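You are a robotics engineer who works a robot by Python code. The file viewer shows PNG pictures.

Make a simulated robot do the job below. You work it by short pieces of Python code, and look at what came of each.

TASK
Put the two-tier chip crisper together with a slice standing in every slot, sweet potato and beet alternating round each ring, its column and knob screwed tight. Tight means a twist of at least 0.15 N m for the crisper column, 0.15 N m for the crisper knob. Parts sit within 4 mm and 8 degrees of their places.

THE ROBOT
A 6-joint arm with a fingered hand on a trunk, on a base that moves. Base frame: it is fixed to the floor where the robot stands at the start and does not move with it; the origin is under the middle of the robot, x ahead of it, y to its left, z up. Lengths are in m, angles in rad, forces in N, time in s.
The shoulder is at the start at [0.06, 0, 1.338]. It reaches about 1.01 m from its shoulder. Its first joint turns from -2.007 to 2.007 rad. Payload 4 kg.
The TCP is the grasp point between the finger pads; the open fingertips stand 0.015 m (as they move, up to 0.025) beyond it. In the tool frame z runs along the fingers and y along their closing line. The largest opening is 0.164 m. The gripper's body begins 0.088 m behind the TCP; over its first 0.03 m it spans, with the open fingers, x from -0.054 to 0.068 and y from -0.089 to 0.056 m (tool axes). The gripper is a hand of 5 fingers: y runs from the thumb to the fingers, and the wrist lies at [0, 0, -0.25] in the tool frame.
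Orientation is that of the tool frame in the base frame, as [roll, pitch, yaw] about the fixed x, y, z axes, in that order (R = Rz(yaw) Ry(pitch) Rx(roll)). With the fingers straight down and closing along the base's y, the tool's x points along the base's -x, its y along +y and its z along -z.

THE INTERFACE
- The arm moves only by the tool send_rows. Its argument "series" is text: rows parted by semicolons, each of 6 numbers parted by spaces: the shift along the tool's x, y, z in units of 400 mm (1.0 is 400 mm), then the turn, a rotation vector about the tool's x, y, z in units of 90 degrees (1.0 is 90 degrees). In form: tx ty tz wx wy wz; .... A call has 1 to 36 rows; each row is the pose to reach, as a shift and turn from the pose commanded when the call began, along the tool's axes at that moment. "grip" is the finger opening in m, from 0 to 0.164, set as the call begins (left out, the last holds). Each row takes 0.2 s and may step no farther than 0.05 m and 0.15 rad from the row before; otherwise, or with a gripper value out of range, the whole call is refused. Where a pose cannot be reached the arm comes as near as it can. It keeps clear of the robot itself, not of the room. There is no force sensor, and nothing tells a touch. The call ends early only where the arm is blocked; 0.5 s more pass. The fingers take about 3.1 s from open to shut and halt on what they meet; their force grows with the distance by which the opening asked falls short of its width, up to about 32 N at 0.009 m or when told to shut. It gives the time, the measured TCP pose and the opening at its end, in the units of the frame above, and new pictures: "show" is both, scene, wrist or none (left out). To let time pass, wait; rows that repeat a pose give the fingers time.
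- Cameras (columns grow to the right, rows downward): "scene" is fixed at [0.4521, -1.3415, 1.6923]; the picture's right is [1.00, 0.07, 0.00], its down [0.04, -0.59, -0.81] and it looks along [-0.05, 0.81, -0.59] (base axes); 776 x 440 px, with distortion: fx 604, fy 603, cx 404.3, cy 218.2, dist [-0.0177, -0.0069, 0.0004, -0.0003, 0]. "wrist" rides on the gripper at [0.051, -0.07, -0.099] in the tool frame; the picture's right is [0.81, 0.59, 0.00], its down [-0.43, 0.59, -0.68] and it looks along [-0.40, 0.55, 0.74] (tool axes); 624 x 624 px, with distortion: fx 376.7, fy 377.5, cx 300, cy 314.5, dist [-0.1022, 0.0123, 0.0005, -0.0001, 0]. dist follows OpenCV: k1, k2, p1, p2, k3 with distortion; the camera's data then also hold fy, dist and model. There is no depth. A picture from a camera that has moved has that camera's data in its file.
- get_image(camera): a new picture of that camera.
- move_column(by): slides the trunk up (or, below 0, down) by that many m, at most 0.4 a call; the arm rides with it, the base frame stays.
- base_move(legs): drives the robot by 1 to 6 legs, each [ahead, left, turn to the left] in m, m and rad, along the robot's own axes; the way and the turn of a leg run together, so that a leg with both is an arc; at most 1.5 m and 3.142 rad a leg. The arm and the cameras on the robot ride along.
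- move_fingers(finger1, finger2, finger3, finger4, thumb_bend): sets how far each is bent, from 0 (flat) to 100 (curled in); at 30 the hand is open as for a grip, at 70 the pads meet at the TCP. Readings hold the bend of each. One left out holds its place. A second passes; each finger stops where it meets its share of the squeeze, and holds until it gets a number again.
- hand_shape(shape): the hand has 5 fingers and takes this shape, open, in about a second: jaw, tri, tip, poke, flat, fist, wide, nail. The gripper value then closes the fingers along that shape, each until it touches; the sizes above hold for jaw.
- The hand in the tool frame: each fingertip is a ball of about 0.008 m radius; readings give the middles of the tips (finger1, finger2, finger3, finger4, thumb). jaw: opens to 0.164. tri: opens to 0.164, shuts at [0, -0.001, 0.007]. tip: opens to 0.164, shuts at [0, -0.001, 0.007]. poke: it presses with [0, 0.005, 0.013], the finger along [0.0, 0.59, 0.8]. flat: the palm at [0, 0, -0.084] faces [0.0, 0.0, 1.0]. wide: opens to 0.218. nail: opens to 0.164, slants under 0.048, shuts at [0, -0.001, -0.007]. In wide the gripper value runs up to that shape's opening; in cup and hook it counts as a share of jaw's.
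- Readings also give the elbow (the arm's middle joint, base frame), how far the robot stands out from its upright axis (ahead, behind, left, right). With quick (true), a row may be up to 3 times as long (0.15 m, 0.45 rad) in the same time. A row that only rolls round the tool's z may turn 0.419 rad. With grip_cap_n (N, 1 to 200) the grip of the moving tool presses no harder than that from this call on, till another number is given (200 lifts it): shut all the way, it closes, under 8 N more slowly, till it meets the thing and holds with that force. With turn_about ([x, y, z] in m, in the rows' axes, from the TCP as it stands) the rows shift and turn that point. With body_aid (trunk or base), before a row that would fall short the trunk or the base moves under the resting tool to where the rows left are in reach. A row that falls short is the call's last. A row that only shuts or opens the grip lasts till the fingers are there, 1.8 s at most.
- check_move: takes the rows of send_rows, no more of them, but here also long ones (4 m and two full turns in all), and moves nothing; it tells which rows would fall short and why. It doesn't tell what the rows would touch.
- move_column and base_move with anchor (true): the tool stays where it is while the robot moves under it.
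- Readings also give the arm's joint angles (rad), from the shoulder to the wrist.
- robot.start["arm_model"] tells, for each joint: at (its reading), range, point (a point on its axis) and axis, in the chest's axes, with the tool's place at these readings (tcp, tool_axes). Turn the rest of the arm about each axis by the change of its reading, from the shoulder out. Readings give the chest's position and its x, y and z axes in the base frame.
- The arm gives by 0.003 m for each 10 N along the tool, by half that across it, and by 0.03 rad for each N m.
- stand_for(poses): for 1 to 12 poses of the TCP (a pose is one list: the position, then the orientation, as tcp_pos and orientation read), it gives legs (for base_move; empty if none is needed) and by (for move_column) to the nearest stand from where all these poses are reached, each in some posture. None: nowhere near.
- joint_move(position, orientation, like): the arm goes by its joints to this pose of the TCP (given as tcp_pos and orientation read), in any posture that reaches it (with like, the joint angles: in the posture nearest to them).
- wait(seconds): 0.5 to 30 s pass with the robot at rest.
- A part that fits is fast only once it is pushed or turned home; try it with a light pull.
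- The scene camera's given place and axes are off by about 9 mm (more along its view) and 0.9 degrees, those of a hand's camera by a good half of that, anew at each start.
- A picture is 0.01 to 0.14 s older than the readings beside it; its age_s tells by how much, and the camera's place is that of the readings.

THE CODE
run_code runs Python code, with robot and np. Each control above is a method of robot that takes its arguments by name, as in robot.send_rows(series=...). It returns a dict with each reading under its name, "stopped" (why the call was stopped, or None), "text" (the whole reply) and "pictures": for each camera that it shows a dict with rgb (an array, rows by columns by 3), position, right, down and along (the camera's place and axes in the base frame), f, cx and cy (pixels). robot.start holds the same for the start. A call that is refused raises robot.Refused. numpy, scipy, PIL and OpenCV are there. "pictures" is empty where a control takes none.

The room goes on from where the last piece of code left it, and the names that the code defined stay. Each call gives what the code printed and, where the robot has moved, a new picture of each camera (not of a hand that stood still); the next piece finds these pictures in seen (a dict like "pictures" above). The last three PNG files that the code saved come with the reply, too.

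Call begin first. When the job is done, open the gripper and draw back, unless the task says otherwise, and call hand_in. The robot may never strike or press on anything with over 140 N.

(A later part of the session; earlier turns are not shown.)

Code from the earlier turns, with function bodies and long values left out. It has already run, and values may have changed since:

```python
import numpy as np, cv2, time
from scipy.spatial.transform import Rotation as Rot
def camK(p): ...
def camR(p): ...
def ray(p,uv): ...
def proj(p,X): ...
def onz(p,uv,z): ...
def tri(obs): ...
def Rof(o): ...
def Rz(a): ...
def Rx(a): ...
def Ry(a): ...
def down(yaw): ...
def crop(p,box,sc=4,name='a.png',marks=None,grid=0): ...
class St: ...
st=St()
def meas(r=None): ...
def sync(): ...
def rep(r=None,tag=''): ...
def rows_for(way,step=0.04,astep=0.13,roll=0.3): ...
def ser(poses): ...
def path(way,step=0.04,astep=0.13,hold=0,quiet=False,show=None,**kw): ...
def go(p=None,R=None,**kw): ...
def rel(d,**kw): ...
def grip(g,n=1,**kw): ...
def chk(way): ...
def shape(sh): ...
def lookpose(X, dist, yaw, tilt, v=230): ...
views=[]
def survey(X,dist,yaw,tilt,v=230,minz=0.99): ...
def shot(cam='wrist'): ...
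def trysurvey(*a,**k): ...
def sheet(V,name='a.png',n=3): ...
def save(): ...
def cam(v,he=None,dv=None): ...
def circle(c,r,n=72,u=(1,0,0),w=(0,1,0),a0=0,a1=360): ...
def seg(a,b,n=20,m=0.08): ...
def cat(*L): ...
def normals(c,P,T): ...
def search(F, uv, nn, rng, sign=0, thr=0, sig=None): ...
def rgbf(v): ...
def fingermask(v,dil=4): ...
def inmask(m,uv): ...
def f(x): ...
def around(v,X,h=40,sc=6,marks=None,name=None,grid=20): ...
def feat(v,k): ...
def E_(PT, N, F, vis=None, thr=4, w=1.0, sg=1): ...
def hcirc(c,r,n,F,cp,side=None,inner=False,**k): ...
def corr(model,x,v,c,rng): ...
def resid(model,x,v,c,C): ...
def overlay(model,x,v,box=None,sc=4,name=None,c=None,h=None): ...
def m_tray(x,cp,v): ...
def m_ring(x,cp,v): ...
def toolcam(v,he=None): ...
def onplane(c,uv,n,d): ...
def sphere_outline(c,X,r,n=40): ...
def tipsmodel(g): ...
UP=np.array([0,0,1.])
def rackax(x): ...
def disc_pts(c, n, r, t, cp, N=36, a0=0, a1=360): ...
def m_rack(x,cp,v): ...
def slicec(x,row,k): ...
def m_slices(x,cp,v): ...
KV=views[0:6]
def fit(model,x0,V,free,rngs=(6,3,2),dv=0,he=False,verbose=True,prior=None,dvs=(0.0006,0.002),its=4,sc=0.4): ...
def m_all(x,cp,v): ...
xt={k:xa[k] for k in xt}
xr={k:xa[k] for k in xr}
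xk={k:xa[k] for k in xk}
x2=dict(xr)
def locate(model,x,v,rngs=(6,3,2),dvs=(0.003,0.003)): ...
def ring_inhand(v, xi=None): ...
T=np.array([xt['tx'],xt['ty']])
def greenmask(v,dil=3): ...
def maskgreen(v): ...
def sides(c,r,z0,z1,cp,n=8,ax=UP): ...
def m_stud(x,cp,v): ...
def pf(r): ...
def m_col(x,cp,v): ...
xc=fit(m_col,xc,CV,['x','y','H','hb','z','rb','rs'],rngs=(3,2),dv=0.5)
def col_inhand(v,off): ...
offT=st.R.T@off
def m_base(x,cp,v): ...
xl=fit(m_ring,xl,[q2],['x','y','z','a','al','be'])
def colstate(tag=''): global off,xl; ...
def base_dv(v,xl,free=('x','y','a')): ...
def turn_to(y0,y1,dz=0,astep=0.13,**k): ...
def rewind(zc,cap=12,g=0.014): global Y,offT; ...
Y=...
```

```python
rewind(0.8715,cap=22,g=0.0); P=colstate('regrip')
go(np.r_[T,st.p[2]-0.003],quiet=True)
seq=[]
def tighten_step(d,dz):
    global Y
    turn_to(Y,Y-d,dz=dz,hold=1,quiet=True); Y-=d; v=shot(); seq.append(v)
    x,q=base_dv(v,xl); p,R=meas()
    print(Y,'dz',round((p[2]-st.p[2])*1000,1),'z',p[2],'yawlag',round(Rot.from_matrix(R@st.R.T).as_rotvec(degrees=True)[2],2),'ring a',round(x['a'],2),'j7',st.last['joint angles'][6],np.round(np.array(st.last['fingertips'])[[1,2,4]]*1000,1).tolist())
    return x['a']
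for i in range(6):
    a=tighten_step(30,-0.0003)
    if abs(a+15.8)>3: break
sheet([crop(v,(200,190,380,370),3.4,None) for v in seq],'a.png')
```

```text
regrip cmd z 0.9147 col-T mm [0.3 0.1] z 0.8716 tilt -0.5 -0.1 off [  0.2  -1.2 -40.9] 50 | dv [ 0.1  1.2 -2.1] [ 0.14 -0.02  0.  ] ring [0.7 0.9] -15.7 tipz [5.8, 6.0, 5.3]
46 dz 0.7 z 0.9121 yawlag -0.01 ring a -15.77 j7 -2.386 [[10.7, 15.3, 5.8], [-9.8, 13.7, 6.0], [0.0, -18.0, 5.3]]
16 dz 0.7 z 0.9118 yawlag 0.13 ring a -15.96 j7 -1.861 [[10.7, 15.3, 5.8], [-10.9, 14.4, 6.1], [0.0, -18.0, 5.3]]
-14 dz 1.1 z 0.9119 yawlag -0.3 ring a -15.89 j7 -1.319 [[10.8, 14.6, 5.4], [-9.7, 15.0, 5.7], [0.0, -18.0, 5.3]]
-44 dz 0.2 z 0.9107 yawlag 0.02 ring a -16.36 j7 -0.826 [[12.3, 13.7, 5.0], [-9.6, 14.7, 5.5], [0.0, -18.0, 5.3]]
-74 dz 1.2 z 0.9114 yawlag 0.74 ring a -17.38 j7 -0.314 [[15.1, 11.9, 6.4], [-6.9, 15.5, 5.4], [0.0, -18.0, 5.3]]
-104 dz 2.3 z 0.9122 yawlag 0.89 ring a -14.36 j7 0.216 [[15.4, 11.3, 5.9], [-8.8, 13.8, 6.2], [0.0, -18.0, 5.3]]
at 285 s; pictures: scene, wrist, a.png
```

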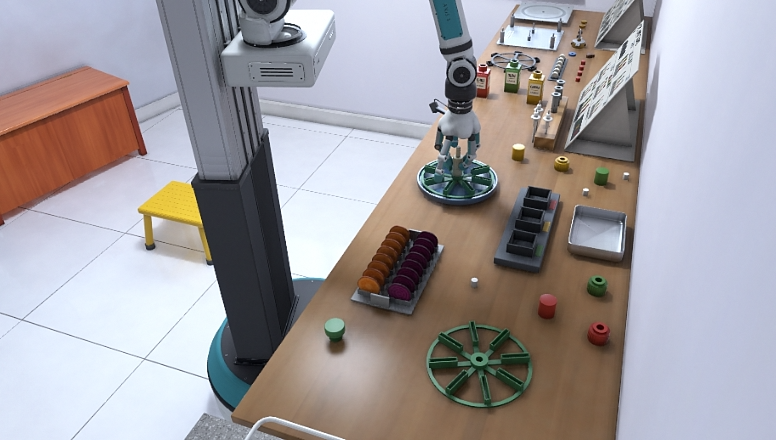

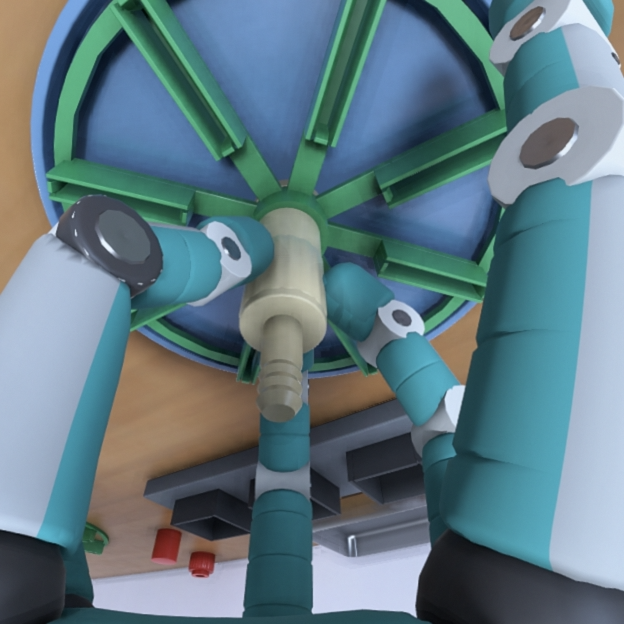

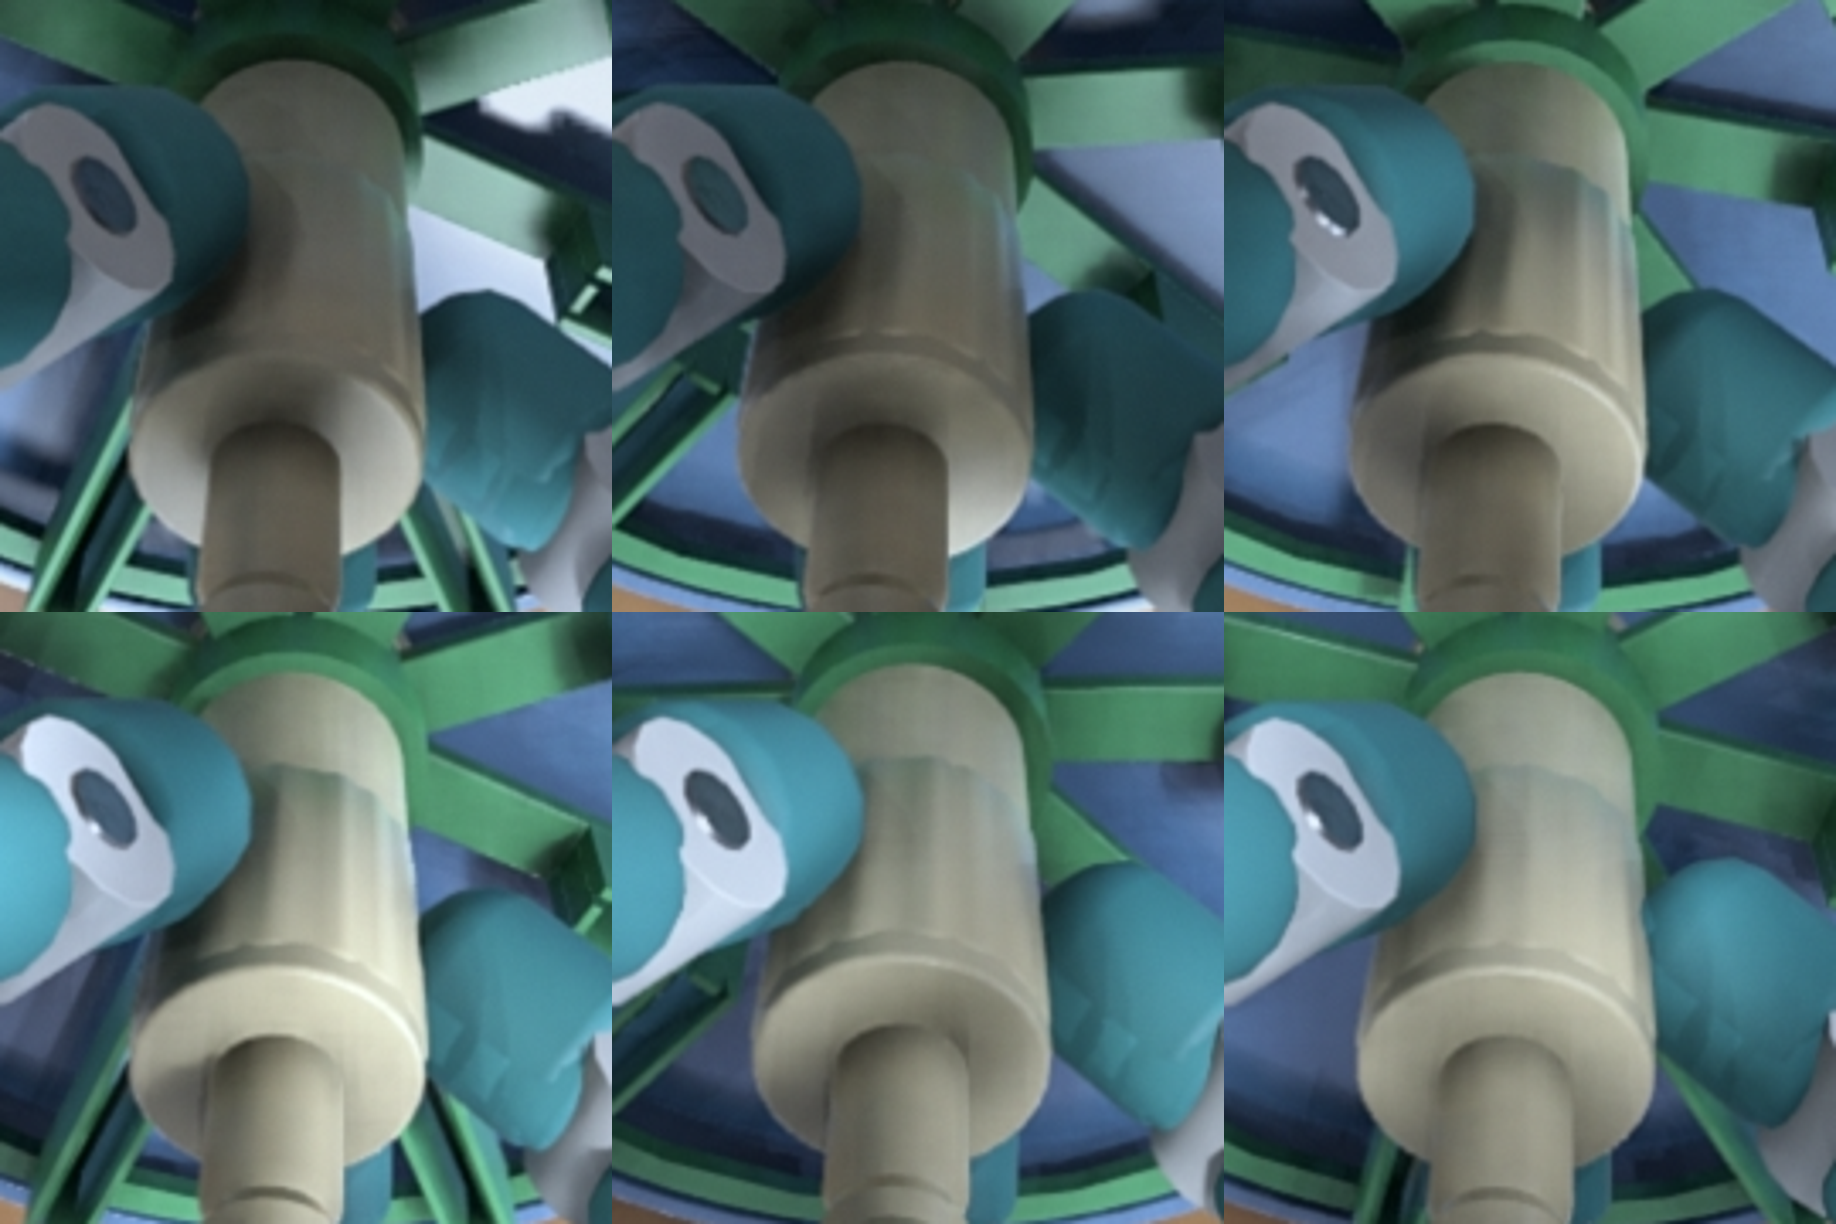

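```python
turn_to(Y,Y+4,dz=0.0015,quiet=True); Y+=4
grip(0.045,n=4,quiet=True); rel((0,0,0.05),step=0.015); go(np.r_[T,1.0],grip=0.08,hold=1)
def ring_search(v,x0,rng=23):
    best=None; c=cam(v)
    for da in np.arange(-rng,rng+.1,1.0):
        x=dict(x0); x['a']+=da; C=corr(m_ring,x,v,c,2); r=resid(m_ring,x,v,c,C); sc=(abs(r)<1.5).sum()
        if best is None or sc>best[0]: best=(sc,x)
    return best[1]
BV=[]
for yaw in (-100,-190,-10):
    p,R,_=lookpose(np.r_[T,0.86],0.3,yaw,0,v=190); go(p,R,hold=1); v=shot(); BV.append(v)
xl.update(x=T[0],y=T[1],z=0.857,al=0.,be=0.)
xl=ring_search(BV[0],xl); print(xl['a'])
def m_b2(x,cp,v):
    y=dict(xc); y.update(x=x['cx'],y=x['cy'],z=x['czz'])
    return m_tray(x,cp,v)[:1]+[e for i,e in enumerate(m_ring(x,cp,v)) if i!=2]+m_col(y,cp,v)
xb={**xt,**xl,'cx':T[0],'cy':T[1],'czz':0.8695}
xb=fit(m_b2,xb,BV,['tx','ty','tz','x','y','z','a','al','be','cx','cy','czz'],rngs=(6,3,2),dv=0.5,dvs=(0.0008,0.002))
for v,d in zip(BV,st.fit['D']): v['dv']=d
print(st.fit['D']*1000)
overlay(m_b2,xb,BV[0],sc=4.5,name='a.png')
```

```text
t 289.3 p [ 0.4954 -0.004   0.9615] dp(mm) [-0.3 -0.3  0.1] dr(deg) [ 0.   -0.33 -0.02] gap 0.0465 stop None
 t 290.2 p [ 0.4951 -0.0028  0.9986] dp(mm) [-0.6  0.9 -1.4] dr(deg) [ 0.   -0.33 -0.02] gap 0.0798 stop None
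 t 291.1 p [0.4711 0.0236 1.0349] dp(mm) [1.6 0.1 0.9] dr(deg) [-0.11 -0.31 -0.01] gap 0.0805 stop None
 t 294.1 p [0.5243 0.0237 1.0337] dp(mm) [ 1.3  1.3 -0.3] dr(deg) [-0.19 -0.2  -0.08] gap 0.0805 stop None
 t 299.7 p [ 0.4686 -0.0294  1.034 ] dp(mm) [0.2 0.5 0. ] dr(deg) [-0.26 -0.3   0.17] gap 0.0805 stop None
-20.709218325970923
{'tx': 0.49442, 'ty': -0.00201, 'tz': 0.85765, 'x': 0.4951, 'y': -0.0019, 'z': 0.85779, 'a': -21.64461, 'al': 0.04004, 'be': 0.15832, 'cx': 0.49454, 'cy': -0.00218, 'czz': 0.87096}
 n,mad [(297, 0.16), (289, 0.18), (270, 0.17)]
[[-0.076  -0.1496  0.3417 -0.4095 -0.5951 -1.6087]
 [ 0.4314  0.5175 -0.1477 -2.321  -0.6598 -0.9515]
 [-0.3568 -0.367  -0.194  -2.3009 -4.841   2.5004]]
at 300 s; pictures: scene, wrist, a.png
```

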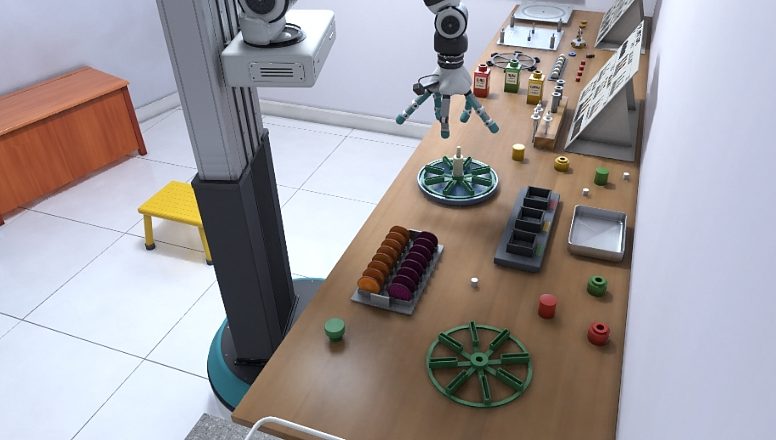

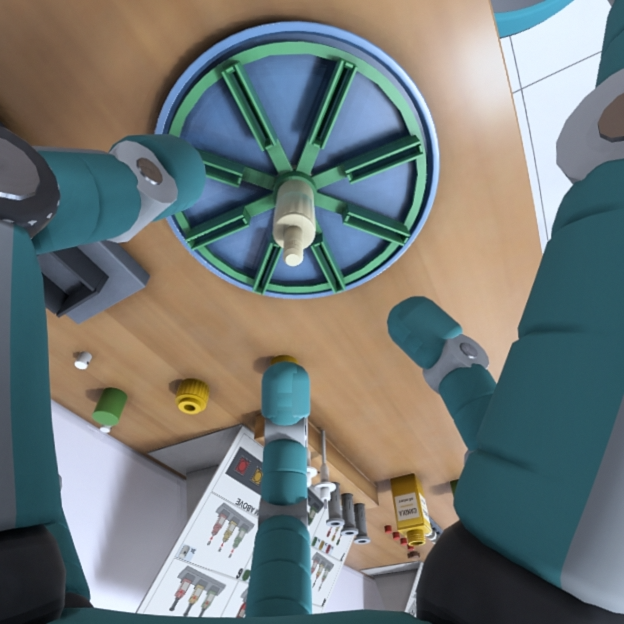

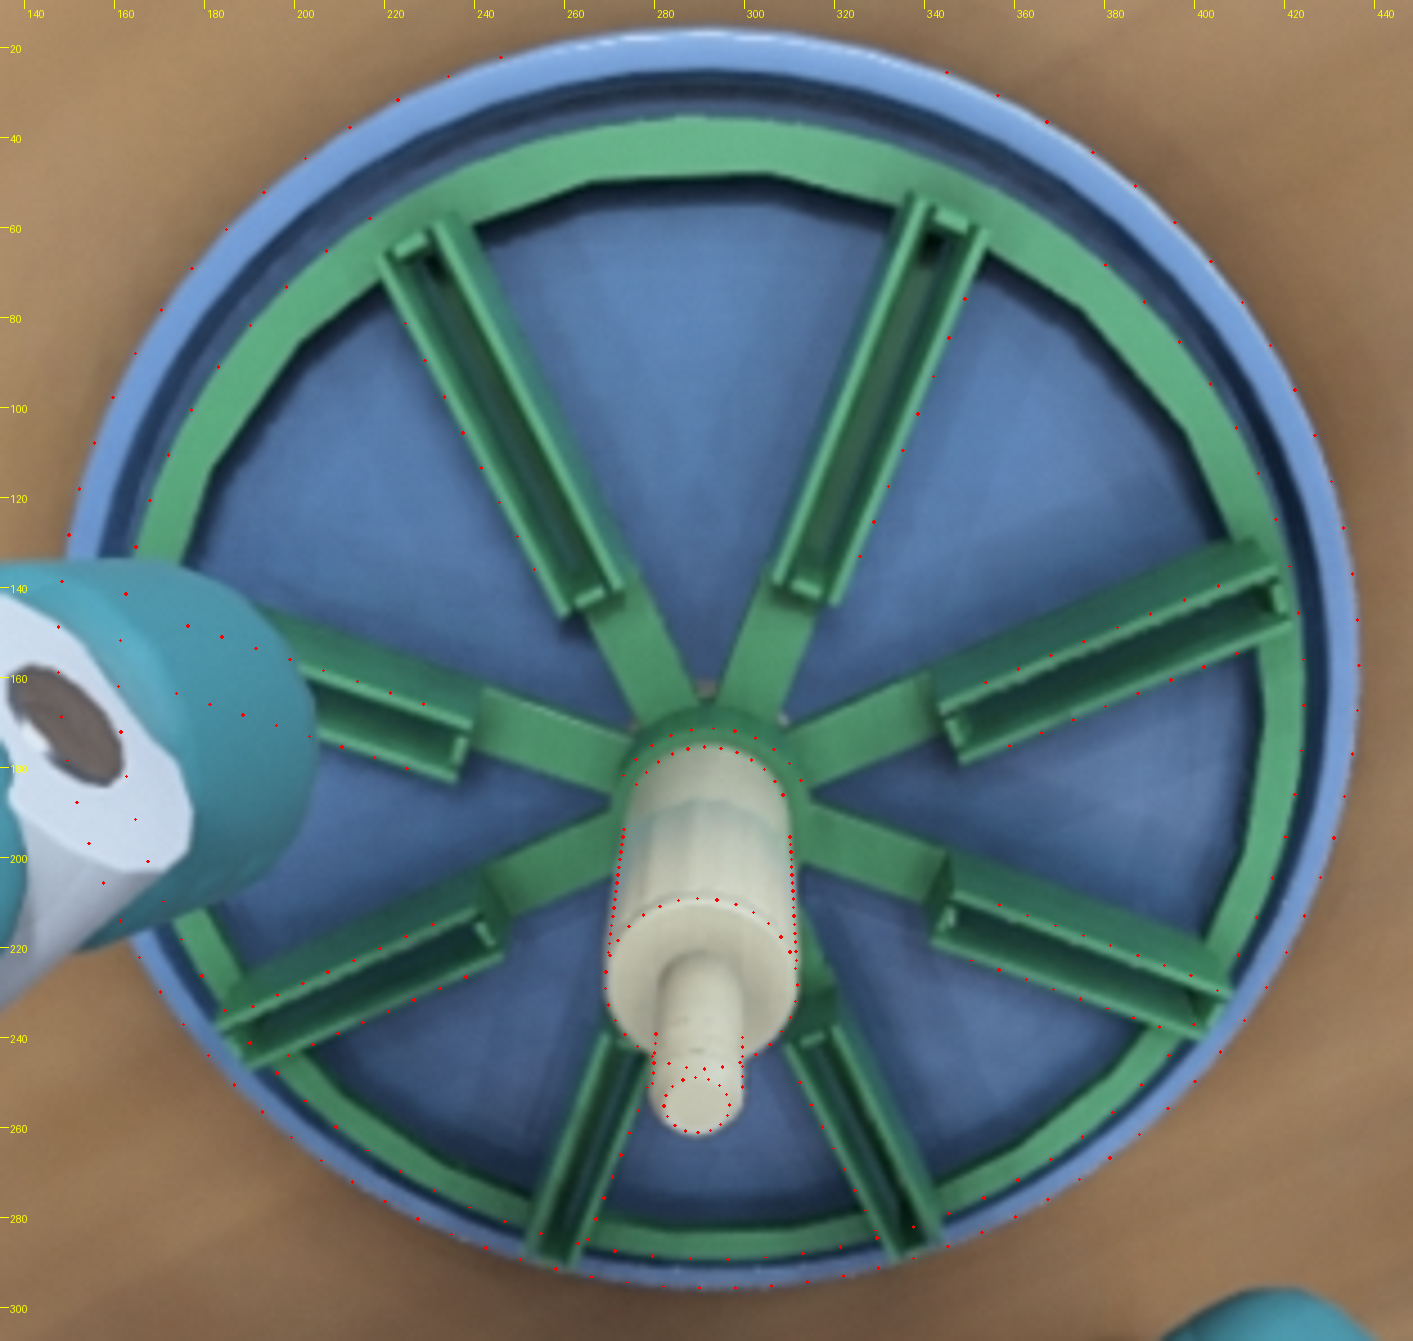

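```python
T=np.array([xb['cx'],xb['cy']])
xl={k:xb[k] for k in xl}; xl.update(al=0.,be=0.); xt.update(tx=xb['tx'],ty=xb['ty'],tz=xb['tz'])
# slot ends, from the table views of the ring
def m_ends(x,cp,v):
    y=x2 if v.get('k')=='ring2' else xr
    c=np.array([y['x'],y['y'],y['z']]); L=[]
    for k in range(8):
        a=np.radians(y['a']+45*k);u=np.array([np.cos(a),np.sin(a),0]);w=np.cross(UP,u)
        for key,s_ in (('ea',-1),('eb',1),('ec',-1),('ed',1)):
            PT=seg(c+u*x[key]+w*.0015+UP*x['eh'],c+u*x[key]-w*.0015+UP*x['eh'],2,0.2)
            L.append(E_(PT,u*s_,'G',thr=10))
    return L
xe=fit(m_ends,dict(ea=.040,eb=.0418,ec=.0895,ed=.0915,eh=.016),[views[i] for i in (21,22,23,25,26,27,29,30)],['ea','eb','ec','ed','eh'],rngs=(2,1.5))
xk=fit(m_slices,xk,KV,['pitch','row','sz','sr','st'],rngs=(2,1.5))
keys=['%s%d_%d'%(c,r,k) for c in 'de' for r in (-1,1) for k in range(8)]
xk2=fit(m_slices,{**xk,**{k:0. for k in keys}},KV,keys,rngs=(2,1.5),verbose=False); print(np.array([xk2[k] for k in keys]).reshape(4,8)*1000)
YR=xk['ka']+90-360
path([(np.r_[st.p[:2],1.06],st.R),((0.46,-0.15,1.06),down(-100)),(slicec(xk,1,7)+[0,0,0.12],down(YR))],grip=0.012,hold=1)
v=shot(); print(locate(lambda x,cp,v:m_rack(x,cp,v)+m_slices(x,cp,v),xk,v))
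overlay(m_slices,xk,v,box=(100,0,560,460),sc=3,name='a.png')
```

```text
{'ea': 0.03993, 'eb': 0.04168, 'ec': 0.09033, 'ed': 0.09213, 'eh': 0.01638}
 n,mad [(62, 0.2), (62, 0.23), (51, 0.23), (59, 0.17), (51, 0.16), (51, 0.16), (30, 0.28), (53, 0.18)]
{'pitch': 0.02595, 'row': 0.03295, 'sz': 0.0258, 'sr': 0.02435, 'st': 0.00333}
 n,mad [(175, 0.16), (179, 0.14), (274, 0.31), (207, 0.26), (169, 0.24), (189, 0.44)]
[[ 0.0322  0.0575  0.2073  0.0889 -0.0124  0.0592  0.1772 -0.114 ]
 [-0.0245  0.0676  0.1475  0.0393  0.1137  0.0766  0.2338  0.0424]
 [-0.192  -0.1574 -0.0666 -0.0853  0.1241  0.1195  0.7429  0.7585]
 [ 0.0262 -0.0955  0.0216 -0.0132  0.0473  0.0933  0.225   0.4096]]
 t 307.1 p [ 0.4261 -0.2841  0.9897] dp(mm) [ 0.4  1.7 -0.2] dr(deg) [ 0.06 -0.14  0.05] gap 0.0126 stop None
(array([-0.0003,  0.0007, -0.0005,  0.0001,  0.003 ,  0.0004]), 139, np.float64(0.13378748704021662))
at 307 s; pictures: scene, wrist, a.png
```

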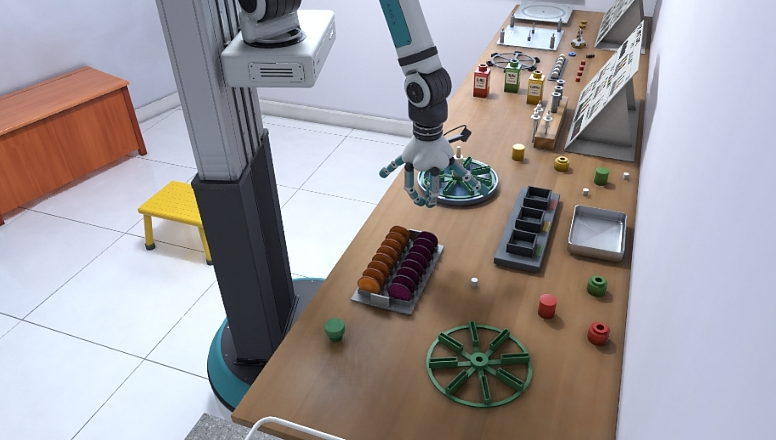

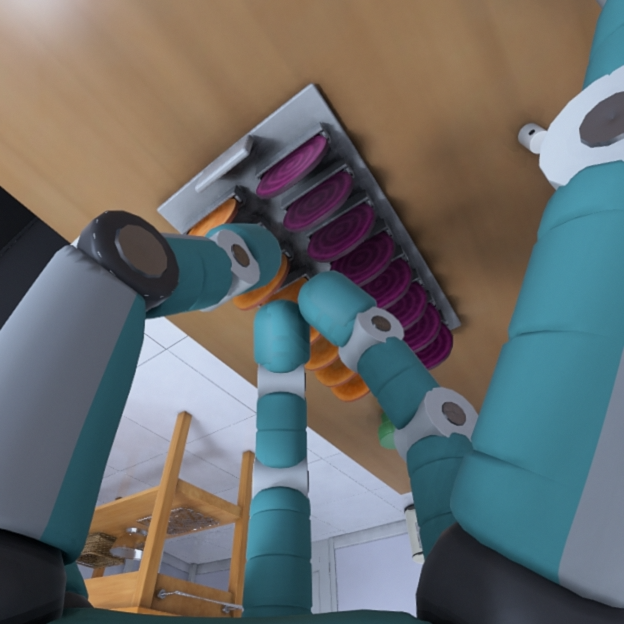

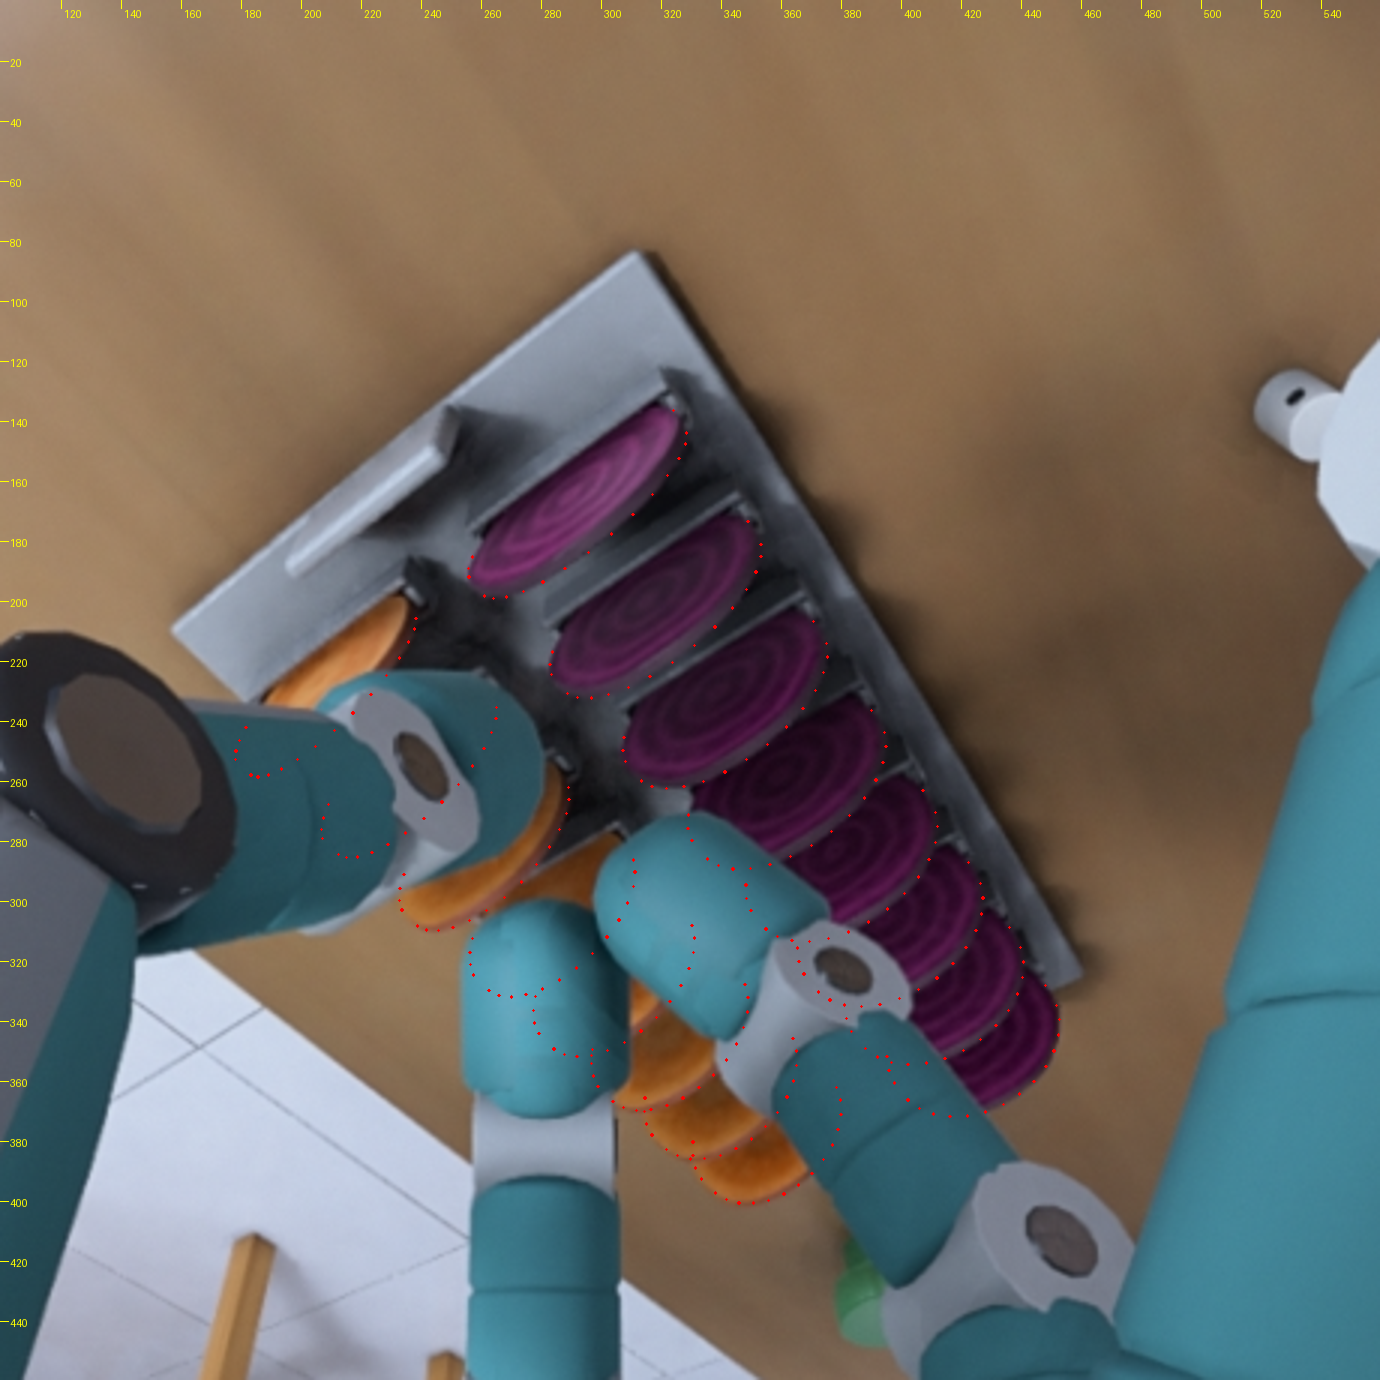

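```python
xk.update(pitch=0.026,row=0.033)
left={-1:7,1:7}   # highest index still in the rack, per row
def m_rackleft(x,cp,v):
    L=m_slices(x,cp,v); keep=[e for i,e in enumerate(L) if (i%8)<=left[(-1,1)[i//8]] and (i%8)>=left[(-1,1)[i//8]]-3]
    return m_rack(x,cp,v)+keep
def locate2(model,x,v,rngs=(6,3,2),dvs=(0.002,0.002),dv0=None):
    v['dv']=np.zeros(6) if dv0 is None else dv0; fit(model,x,[v],[],rngs=rngs,dv=0.3,dvs=dvs,verbose=False); v['dv']=st.fit['D'][0]; r=st.fit['rs'][0]
    return v['dv'],len(r),float(np.median(abs(r)))
STOP=xk['kz']+xk['sz']+xk['sr']; print(STOP)
def pickpose(row,k,d=0.007):
    c=slicec(xk,row,k); R=down(YR)
    return np.r_[c[:2],STOP-d+0.007]+R[:,1]*0.0006,R
pp,Rp=pickpose(1,7)
go(pp+[0,0,0.02],Rp,step=0.025,hold=1)
v=shot(); print(locate2(m_rackleft,xk,v))
overlay(m_rackleft,xk,v,box=(100,60,560,460),sc=3,name='a.png'); pf(st.last)
```

```text
0.8942262327457905
 t 308.5 p [ 0.4267 -0.2848  0.9142] dp(mm) [ 1.1  1.4 -0. ] dr(deg) [ 0.06 -0.14  0.05] gap 0.0126 stop None
(array([0.0005, 0.0011, 0.0005, 0.0029, 0.0016, 0.0013]), 73, 0.24282996728848572)
308.5 [0.0, 67.0, 67.0, 0.0, 67.0] 0.0126 [[113, -37, -12], [8, 11, 7], [-9, 11, 6], [-113, -36, -11], [0, -15, 6]]
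at 308 s; pictures: scene, wrist, a.png
```

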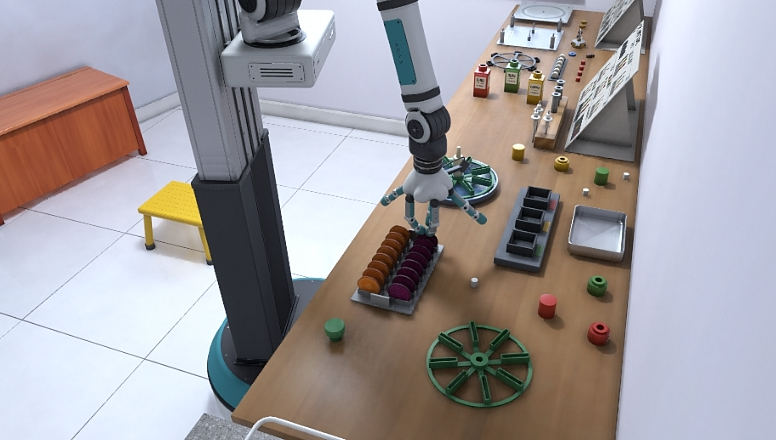

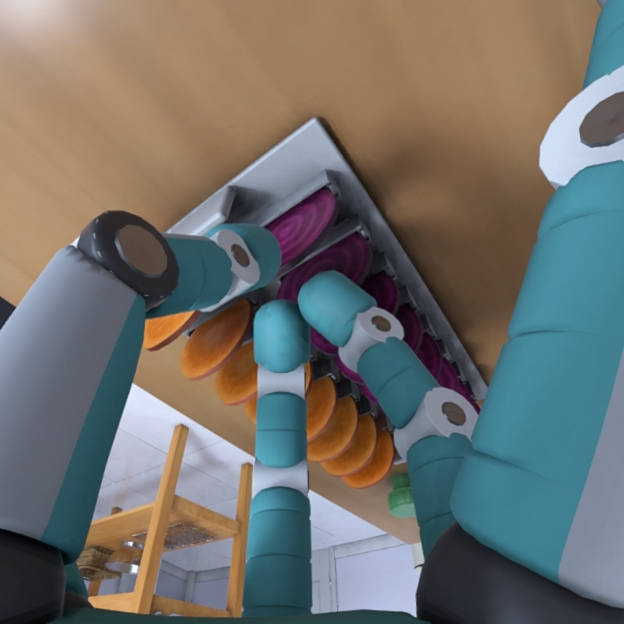

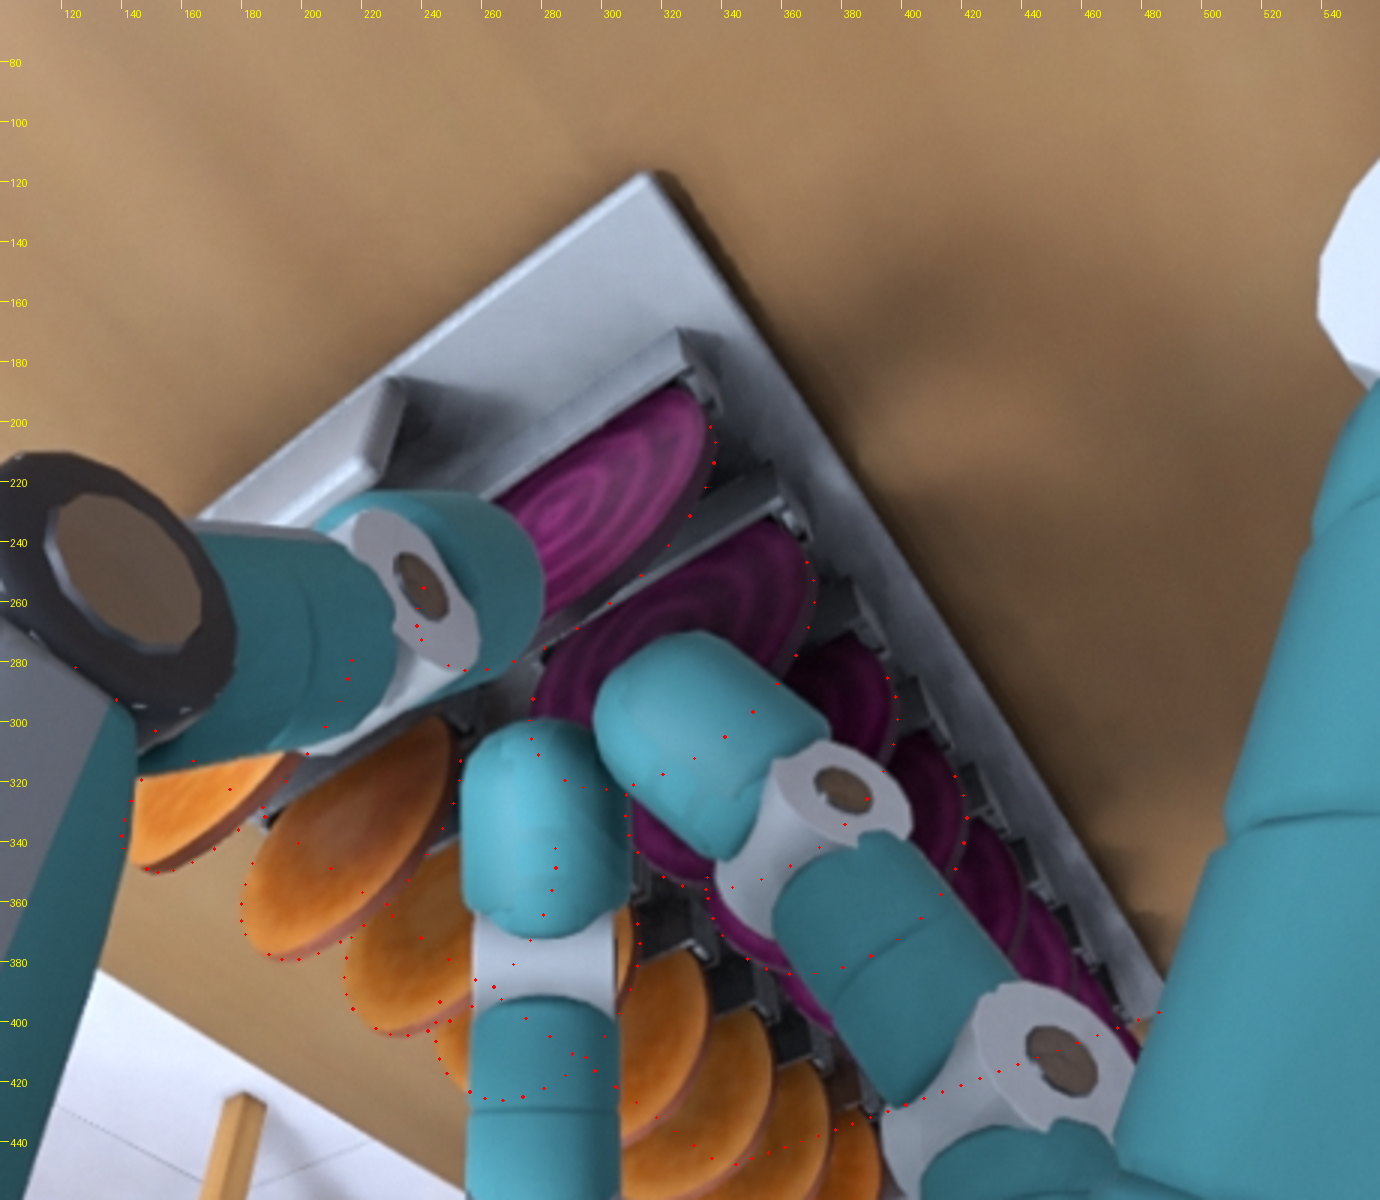

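```python
go(pp-v['dv'][:3]*0.7,step=0.007,hold=1)
v1=shot(); print(locate2(m_rackleft,xk,v1)); pf(st.last)
pf(grip(0.0,n=2,grip_cap_n=5))
v2=shot()
st.last=robot.move_fingers(finger1=0,finger4=0); pf(st.last)
v3=shot()
sheet([crop(x,(170,140,430,400),2.5,None) for x in (v1,v2,v3)],'a.png')
```

```text
t 309.4 p [ 0.4254 -0.2859  0.8945] dp(mm) [0.1 1.  0.6] dr(deg) [ 0.06 -0.14  0.05] gap 0.0126 stop None
(array([ 0.0011,  0.0005,  0.0013, -0.0016, -0.002 ,  0.0002]), 69, 0.2521202877130602)
309.4 [0.0, 67.0, 67.0, 0.0, 67.0] 0.0126 [[113, -37, -12], [8, 11, 7], [-9, 11, 6], [-113, -36, -11], [0, -15, 6]]
 t 310.7 p [ 0.4251 -0.2857  0.8945] dp(mm) [-0.2  1.2  0.6] dr(deg) [ 0.06 -0.14  0.05] gap 0.0003 stop None
310.7 [11.0, 69.0, 69.0, 12.0, 71.0] 0.0003 [[106, -35, -5], [6, 6, 8], [-6, 7, 7], [-106, -34, -5], [0, -7, 6]]
312.0 [13.0, 68.0, 69.0, 13.0, 70.0] 0.0945 [[106, -34, -4], [6, 6, 9], [-6, 7, 7], [-106, -34, -5], [0, -7, 6]]
at 312 s; pictures: scene, wrist, a.png
```

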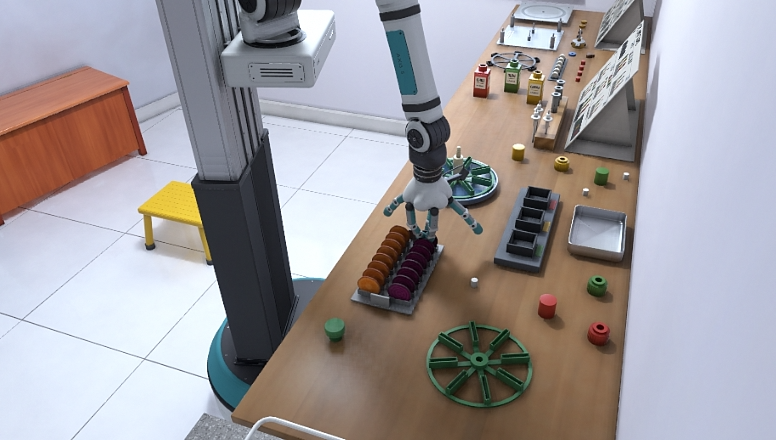

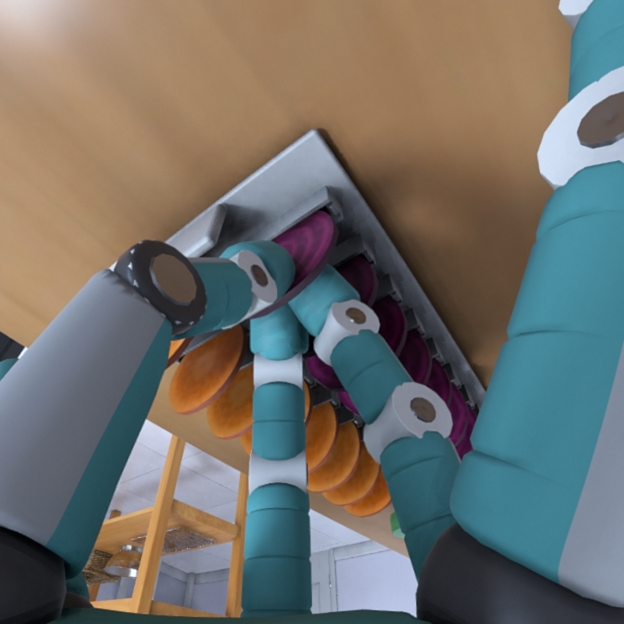

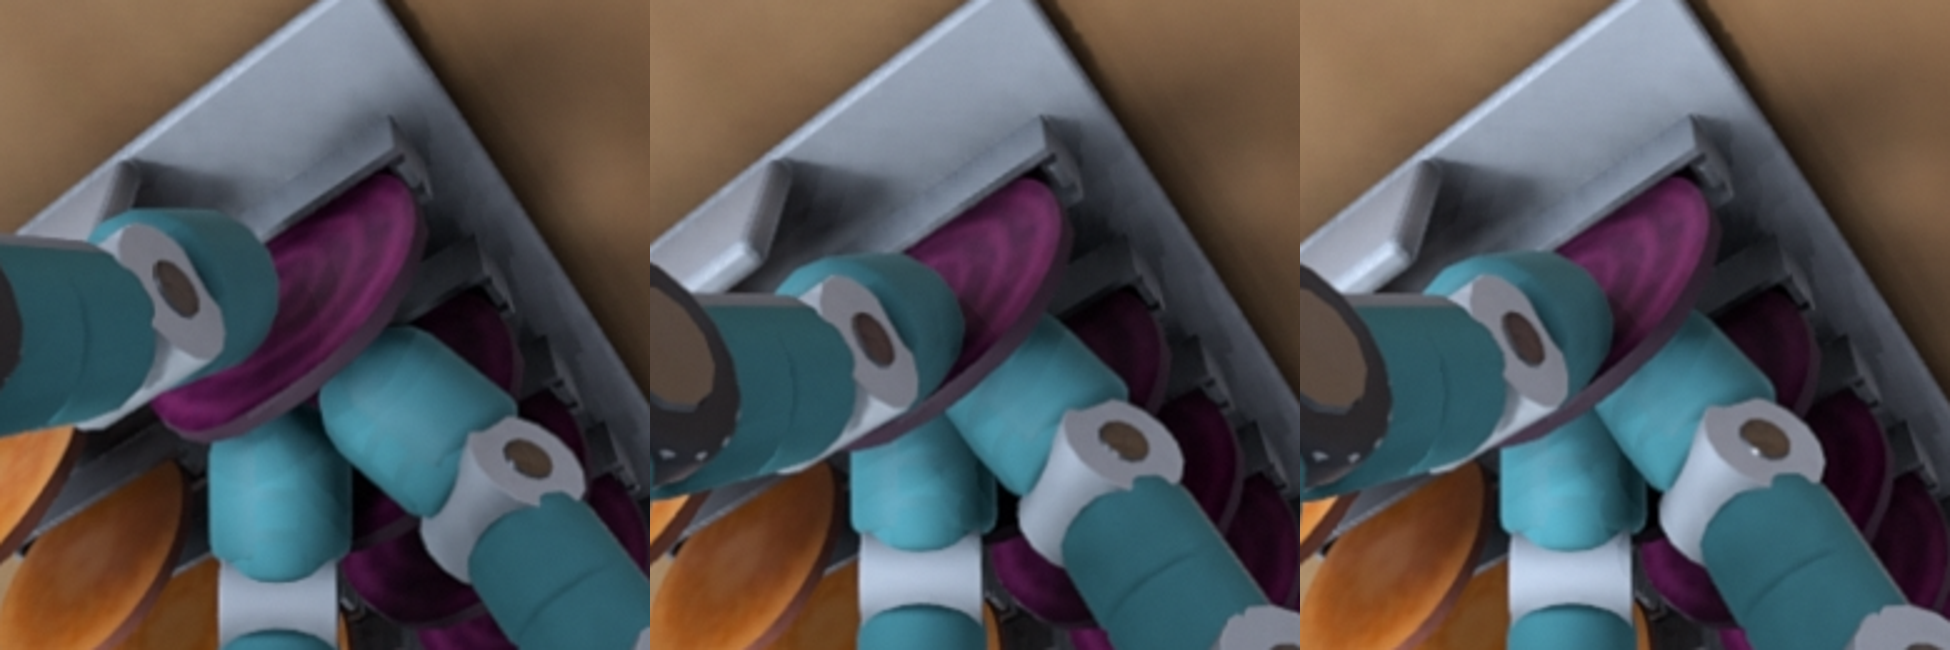

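```python
rel((0,0,0.02),step=0.005); v1=shot(); pf(rel((0,0,0.05),step=0.02))
go(st.p+[0.02,0.08,0],hold=1); pf(st.last)
SR,STH=0.02435,0.0033
def m_held(x,cp,v):
    # tool frame: centre (hx,hy,hz), normal tilted by ta (about x) and tb (about z)
    c=np.array([x['hx'],x['hy'],x['hz']]); n=Rot.from_euler('xz',[x['ta'],x['tb']],degrees=True).apply([0,1,0])
    PT,O=disc_pts(c,n,x.get('sr',SR),x.get('st',STH),cp,90)
    L=[E_(PT,O,'rgb',thr=6,sg=0)]
    P,T_=circle(c+n*np.sign((cp-c)@n)*x.get('st',STH)/2,x.get('sr',SR),90,O[0],PT[1][0])
    L.append(E_((P,T_),O,'rgb',((cp-P)*O).sum(1)/np.linalg.norm(cp-P,axis=1)>0.35,thr=4,sg=0,w=0.5))
    return L
def toolview(v):
    q=dict(v); q['cp']=np.zeros(3); q['cR']=np.eye(3); q['dv']=np.zeros(6); return q
v=shot(); q=toolview(v)
xh0=dict(hx=0.,hy=0.,hz=0.0245,ta=0.,tb=0.)
xh=fit(m_held,xh0,[q],list(xh0),rngs=(8,4,2)); print(st.fit['sig'])
sheet([overlay(m_held,xh,q,box=(200,170,380,350),sc=5),crop(v1,(200,170,380,350),5,None)],'a.png',2)
```

```text
t 313.3 p [ 0.4259 -0.2863  0.9133] dp(mm) [ 0.6  0.6 -0.6] dr(deg) [ 0.06 -0.14  0.05] gap 0.0985 stop None
 t 314.5 p [ 0.4266 -0.2847  0.9624] dp(mm) [ 1.3  2.2 -1.5] dr(deg) [ 0.02 -0.25  0.16] gap 0.101 stop None
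314.5 [4.0, 68.0, 69.0, 9.0, 70.0] 0.101 [[112, -36, -9], [6, 6, 9], [-6, 7, 7], [-109, -36, -9], [0, -7, 6]]
 t 315.9 p [ 0.4464 -0.2063  0.9638] dp(mm) [ 1.1  0.6 -0.1] dr(deg) [-0.1  -0.21  0.05] gap 0.101 stop None
315.9 [4.0, 68.0, 69.0, 10.0, 70.0] 0.101 [[112, -36, -9], [6, 6, 9], [-6, 7, 7], [-109, -36, -9], [0, -7, 6]]
{'hx': -0.0084, 'hy': 0.01529, 'hz': 0.05741, 'ta': 13.03099, 'tb': -9.10312}
 n,mad [(60, 0.32)]
[0.0002 0.0003 0.0007 0.3551 0.4063]
at 316 s; pictures: scene, wrist, a.png
```

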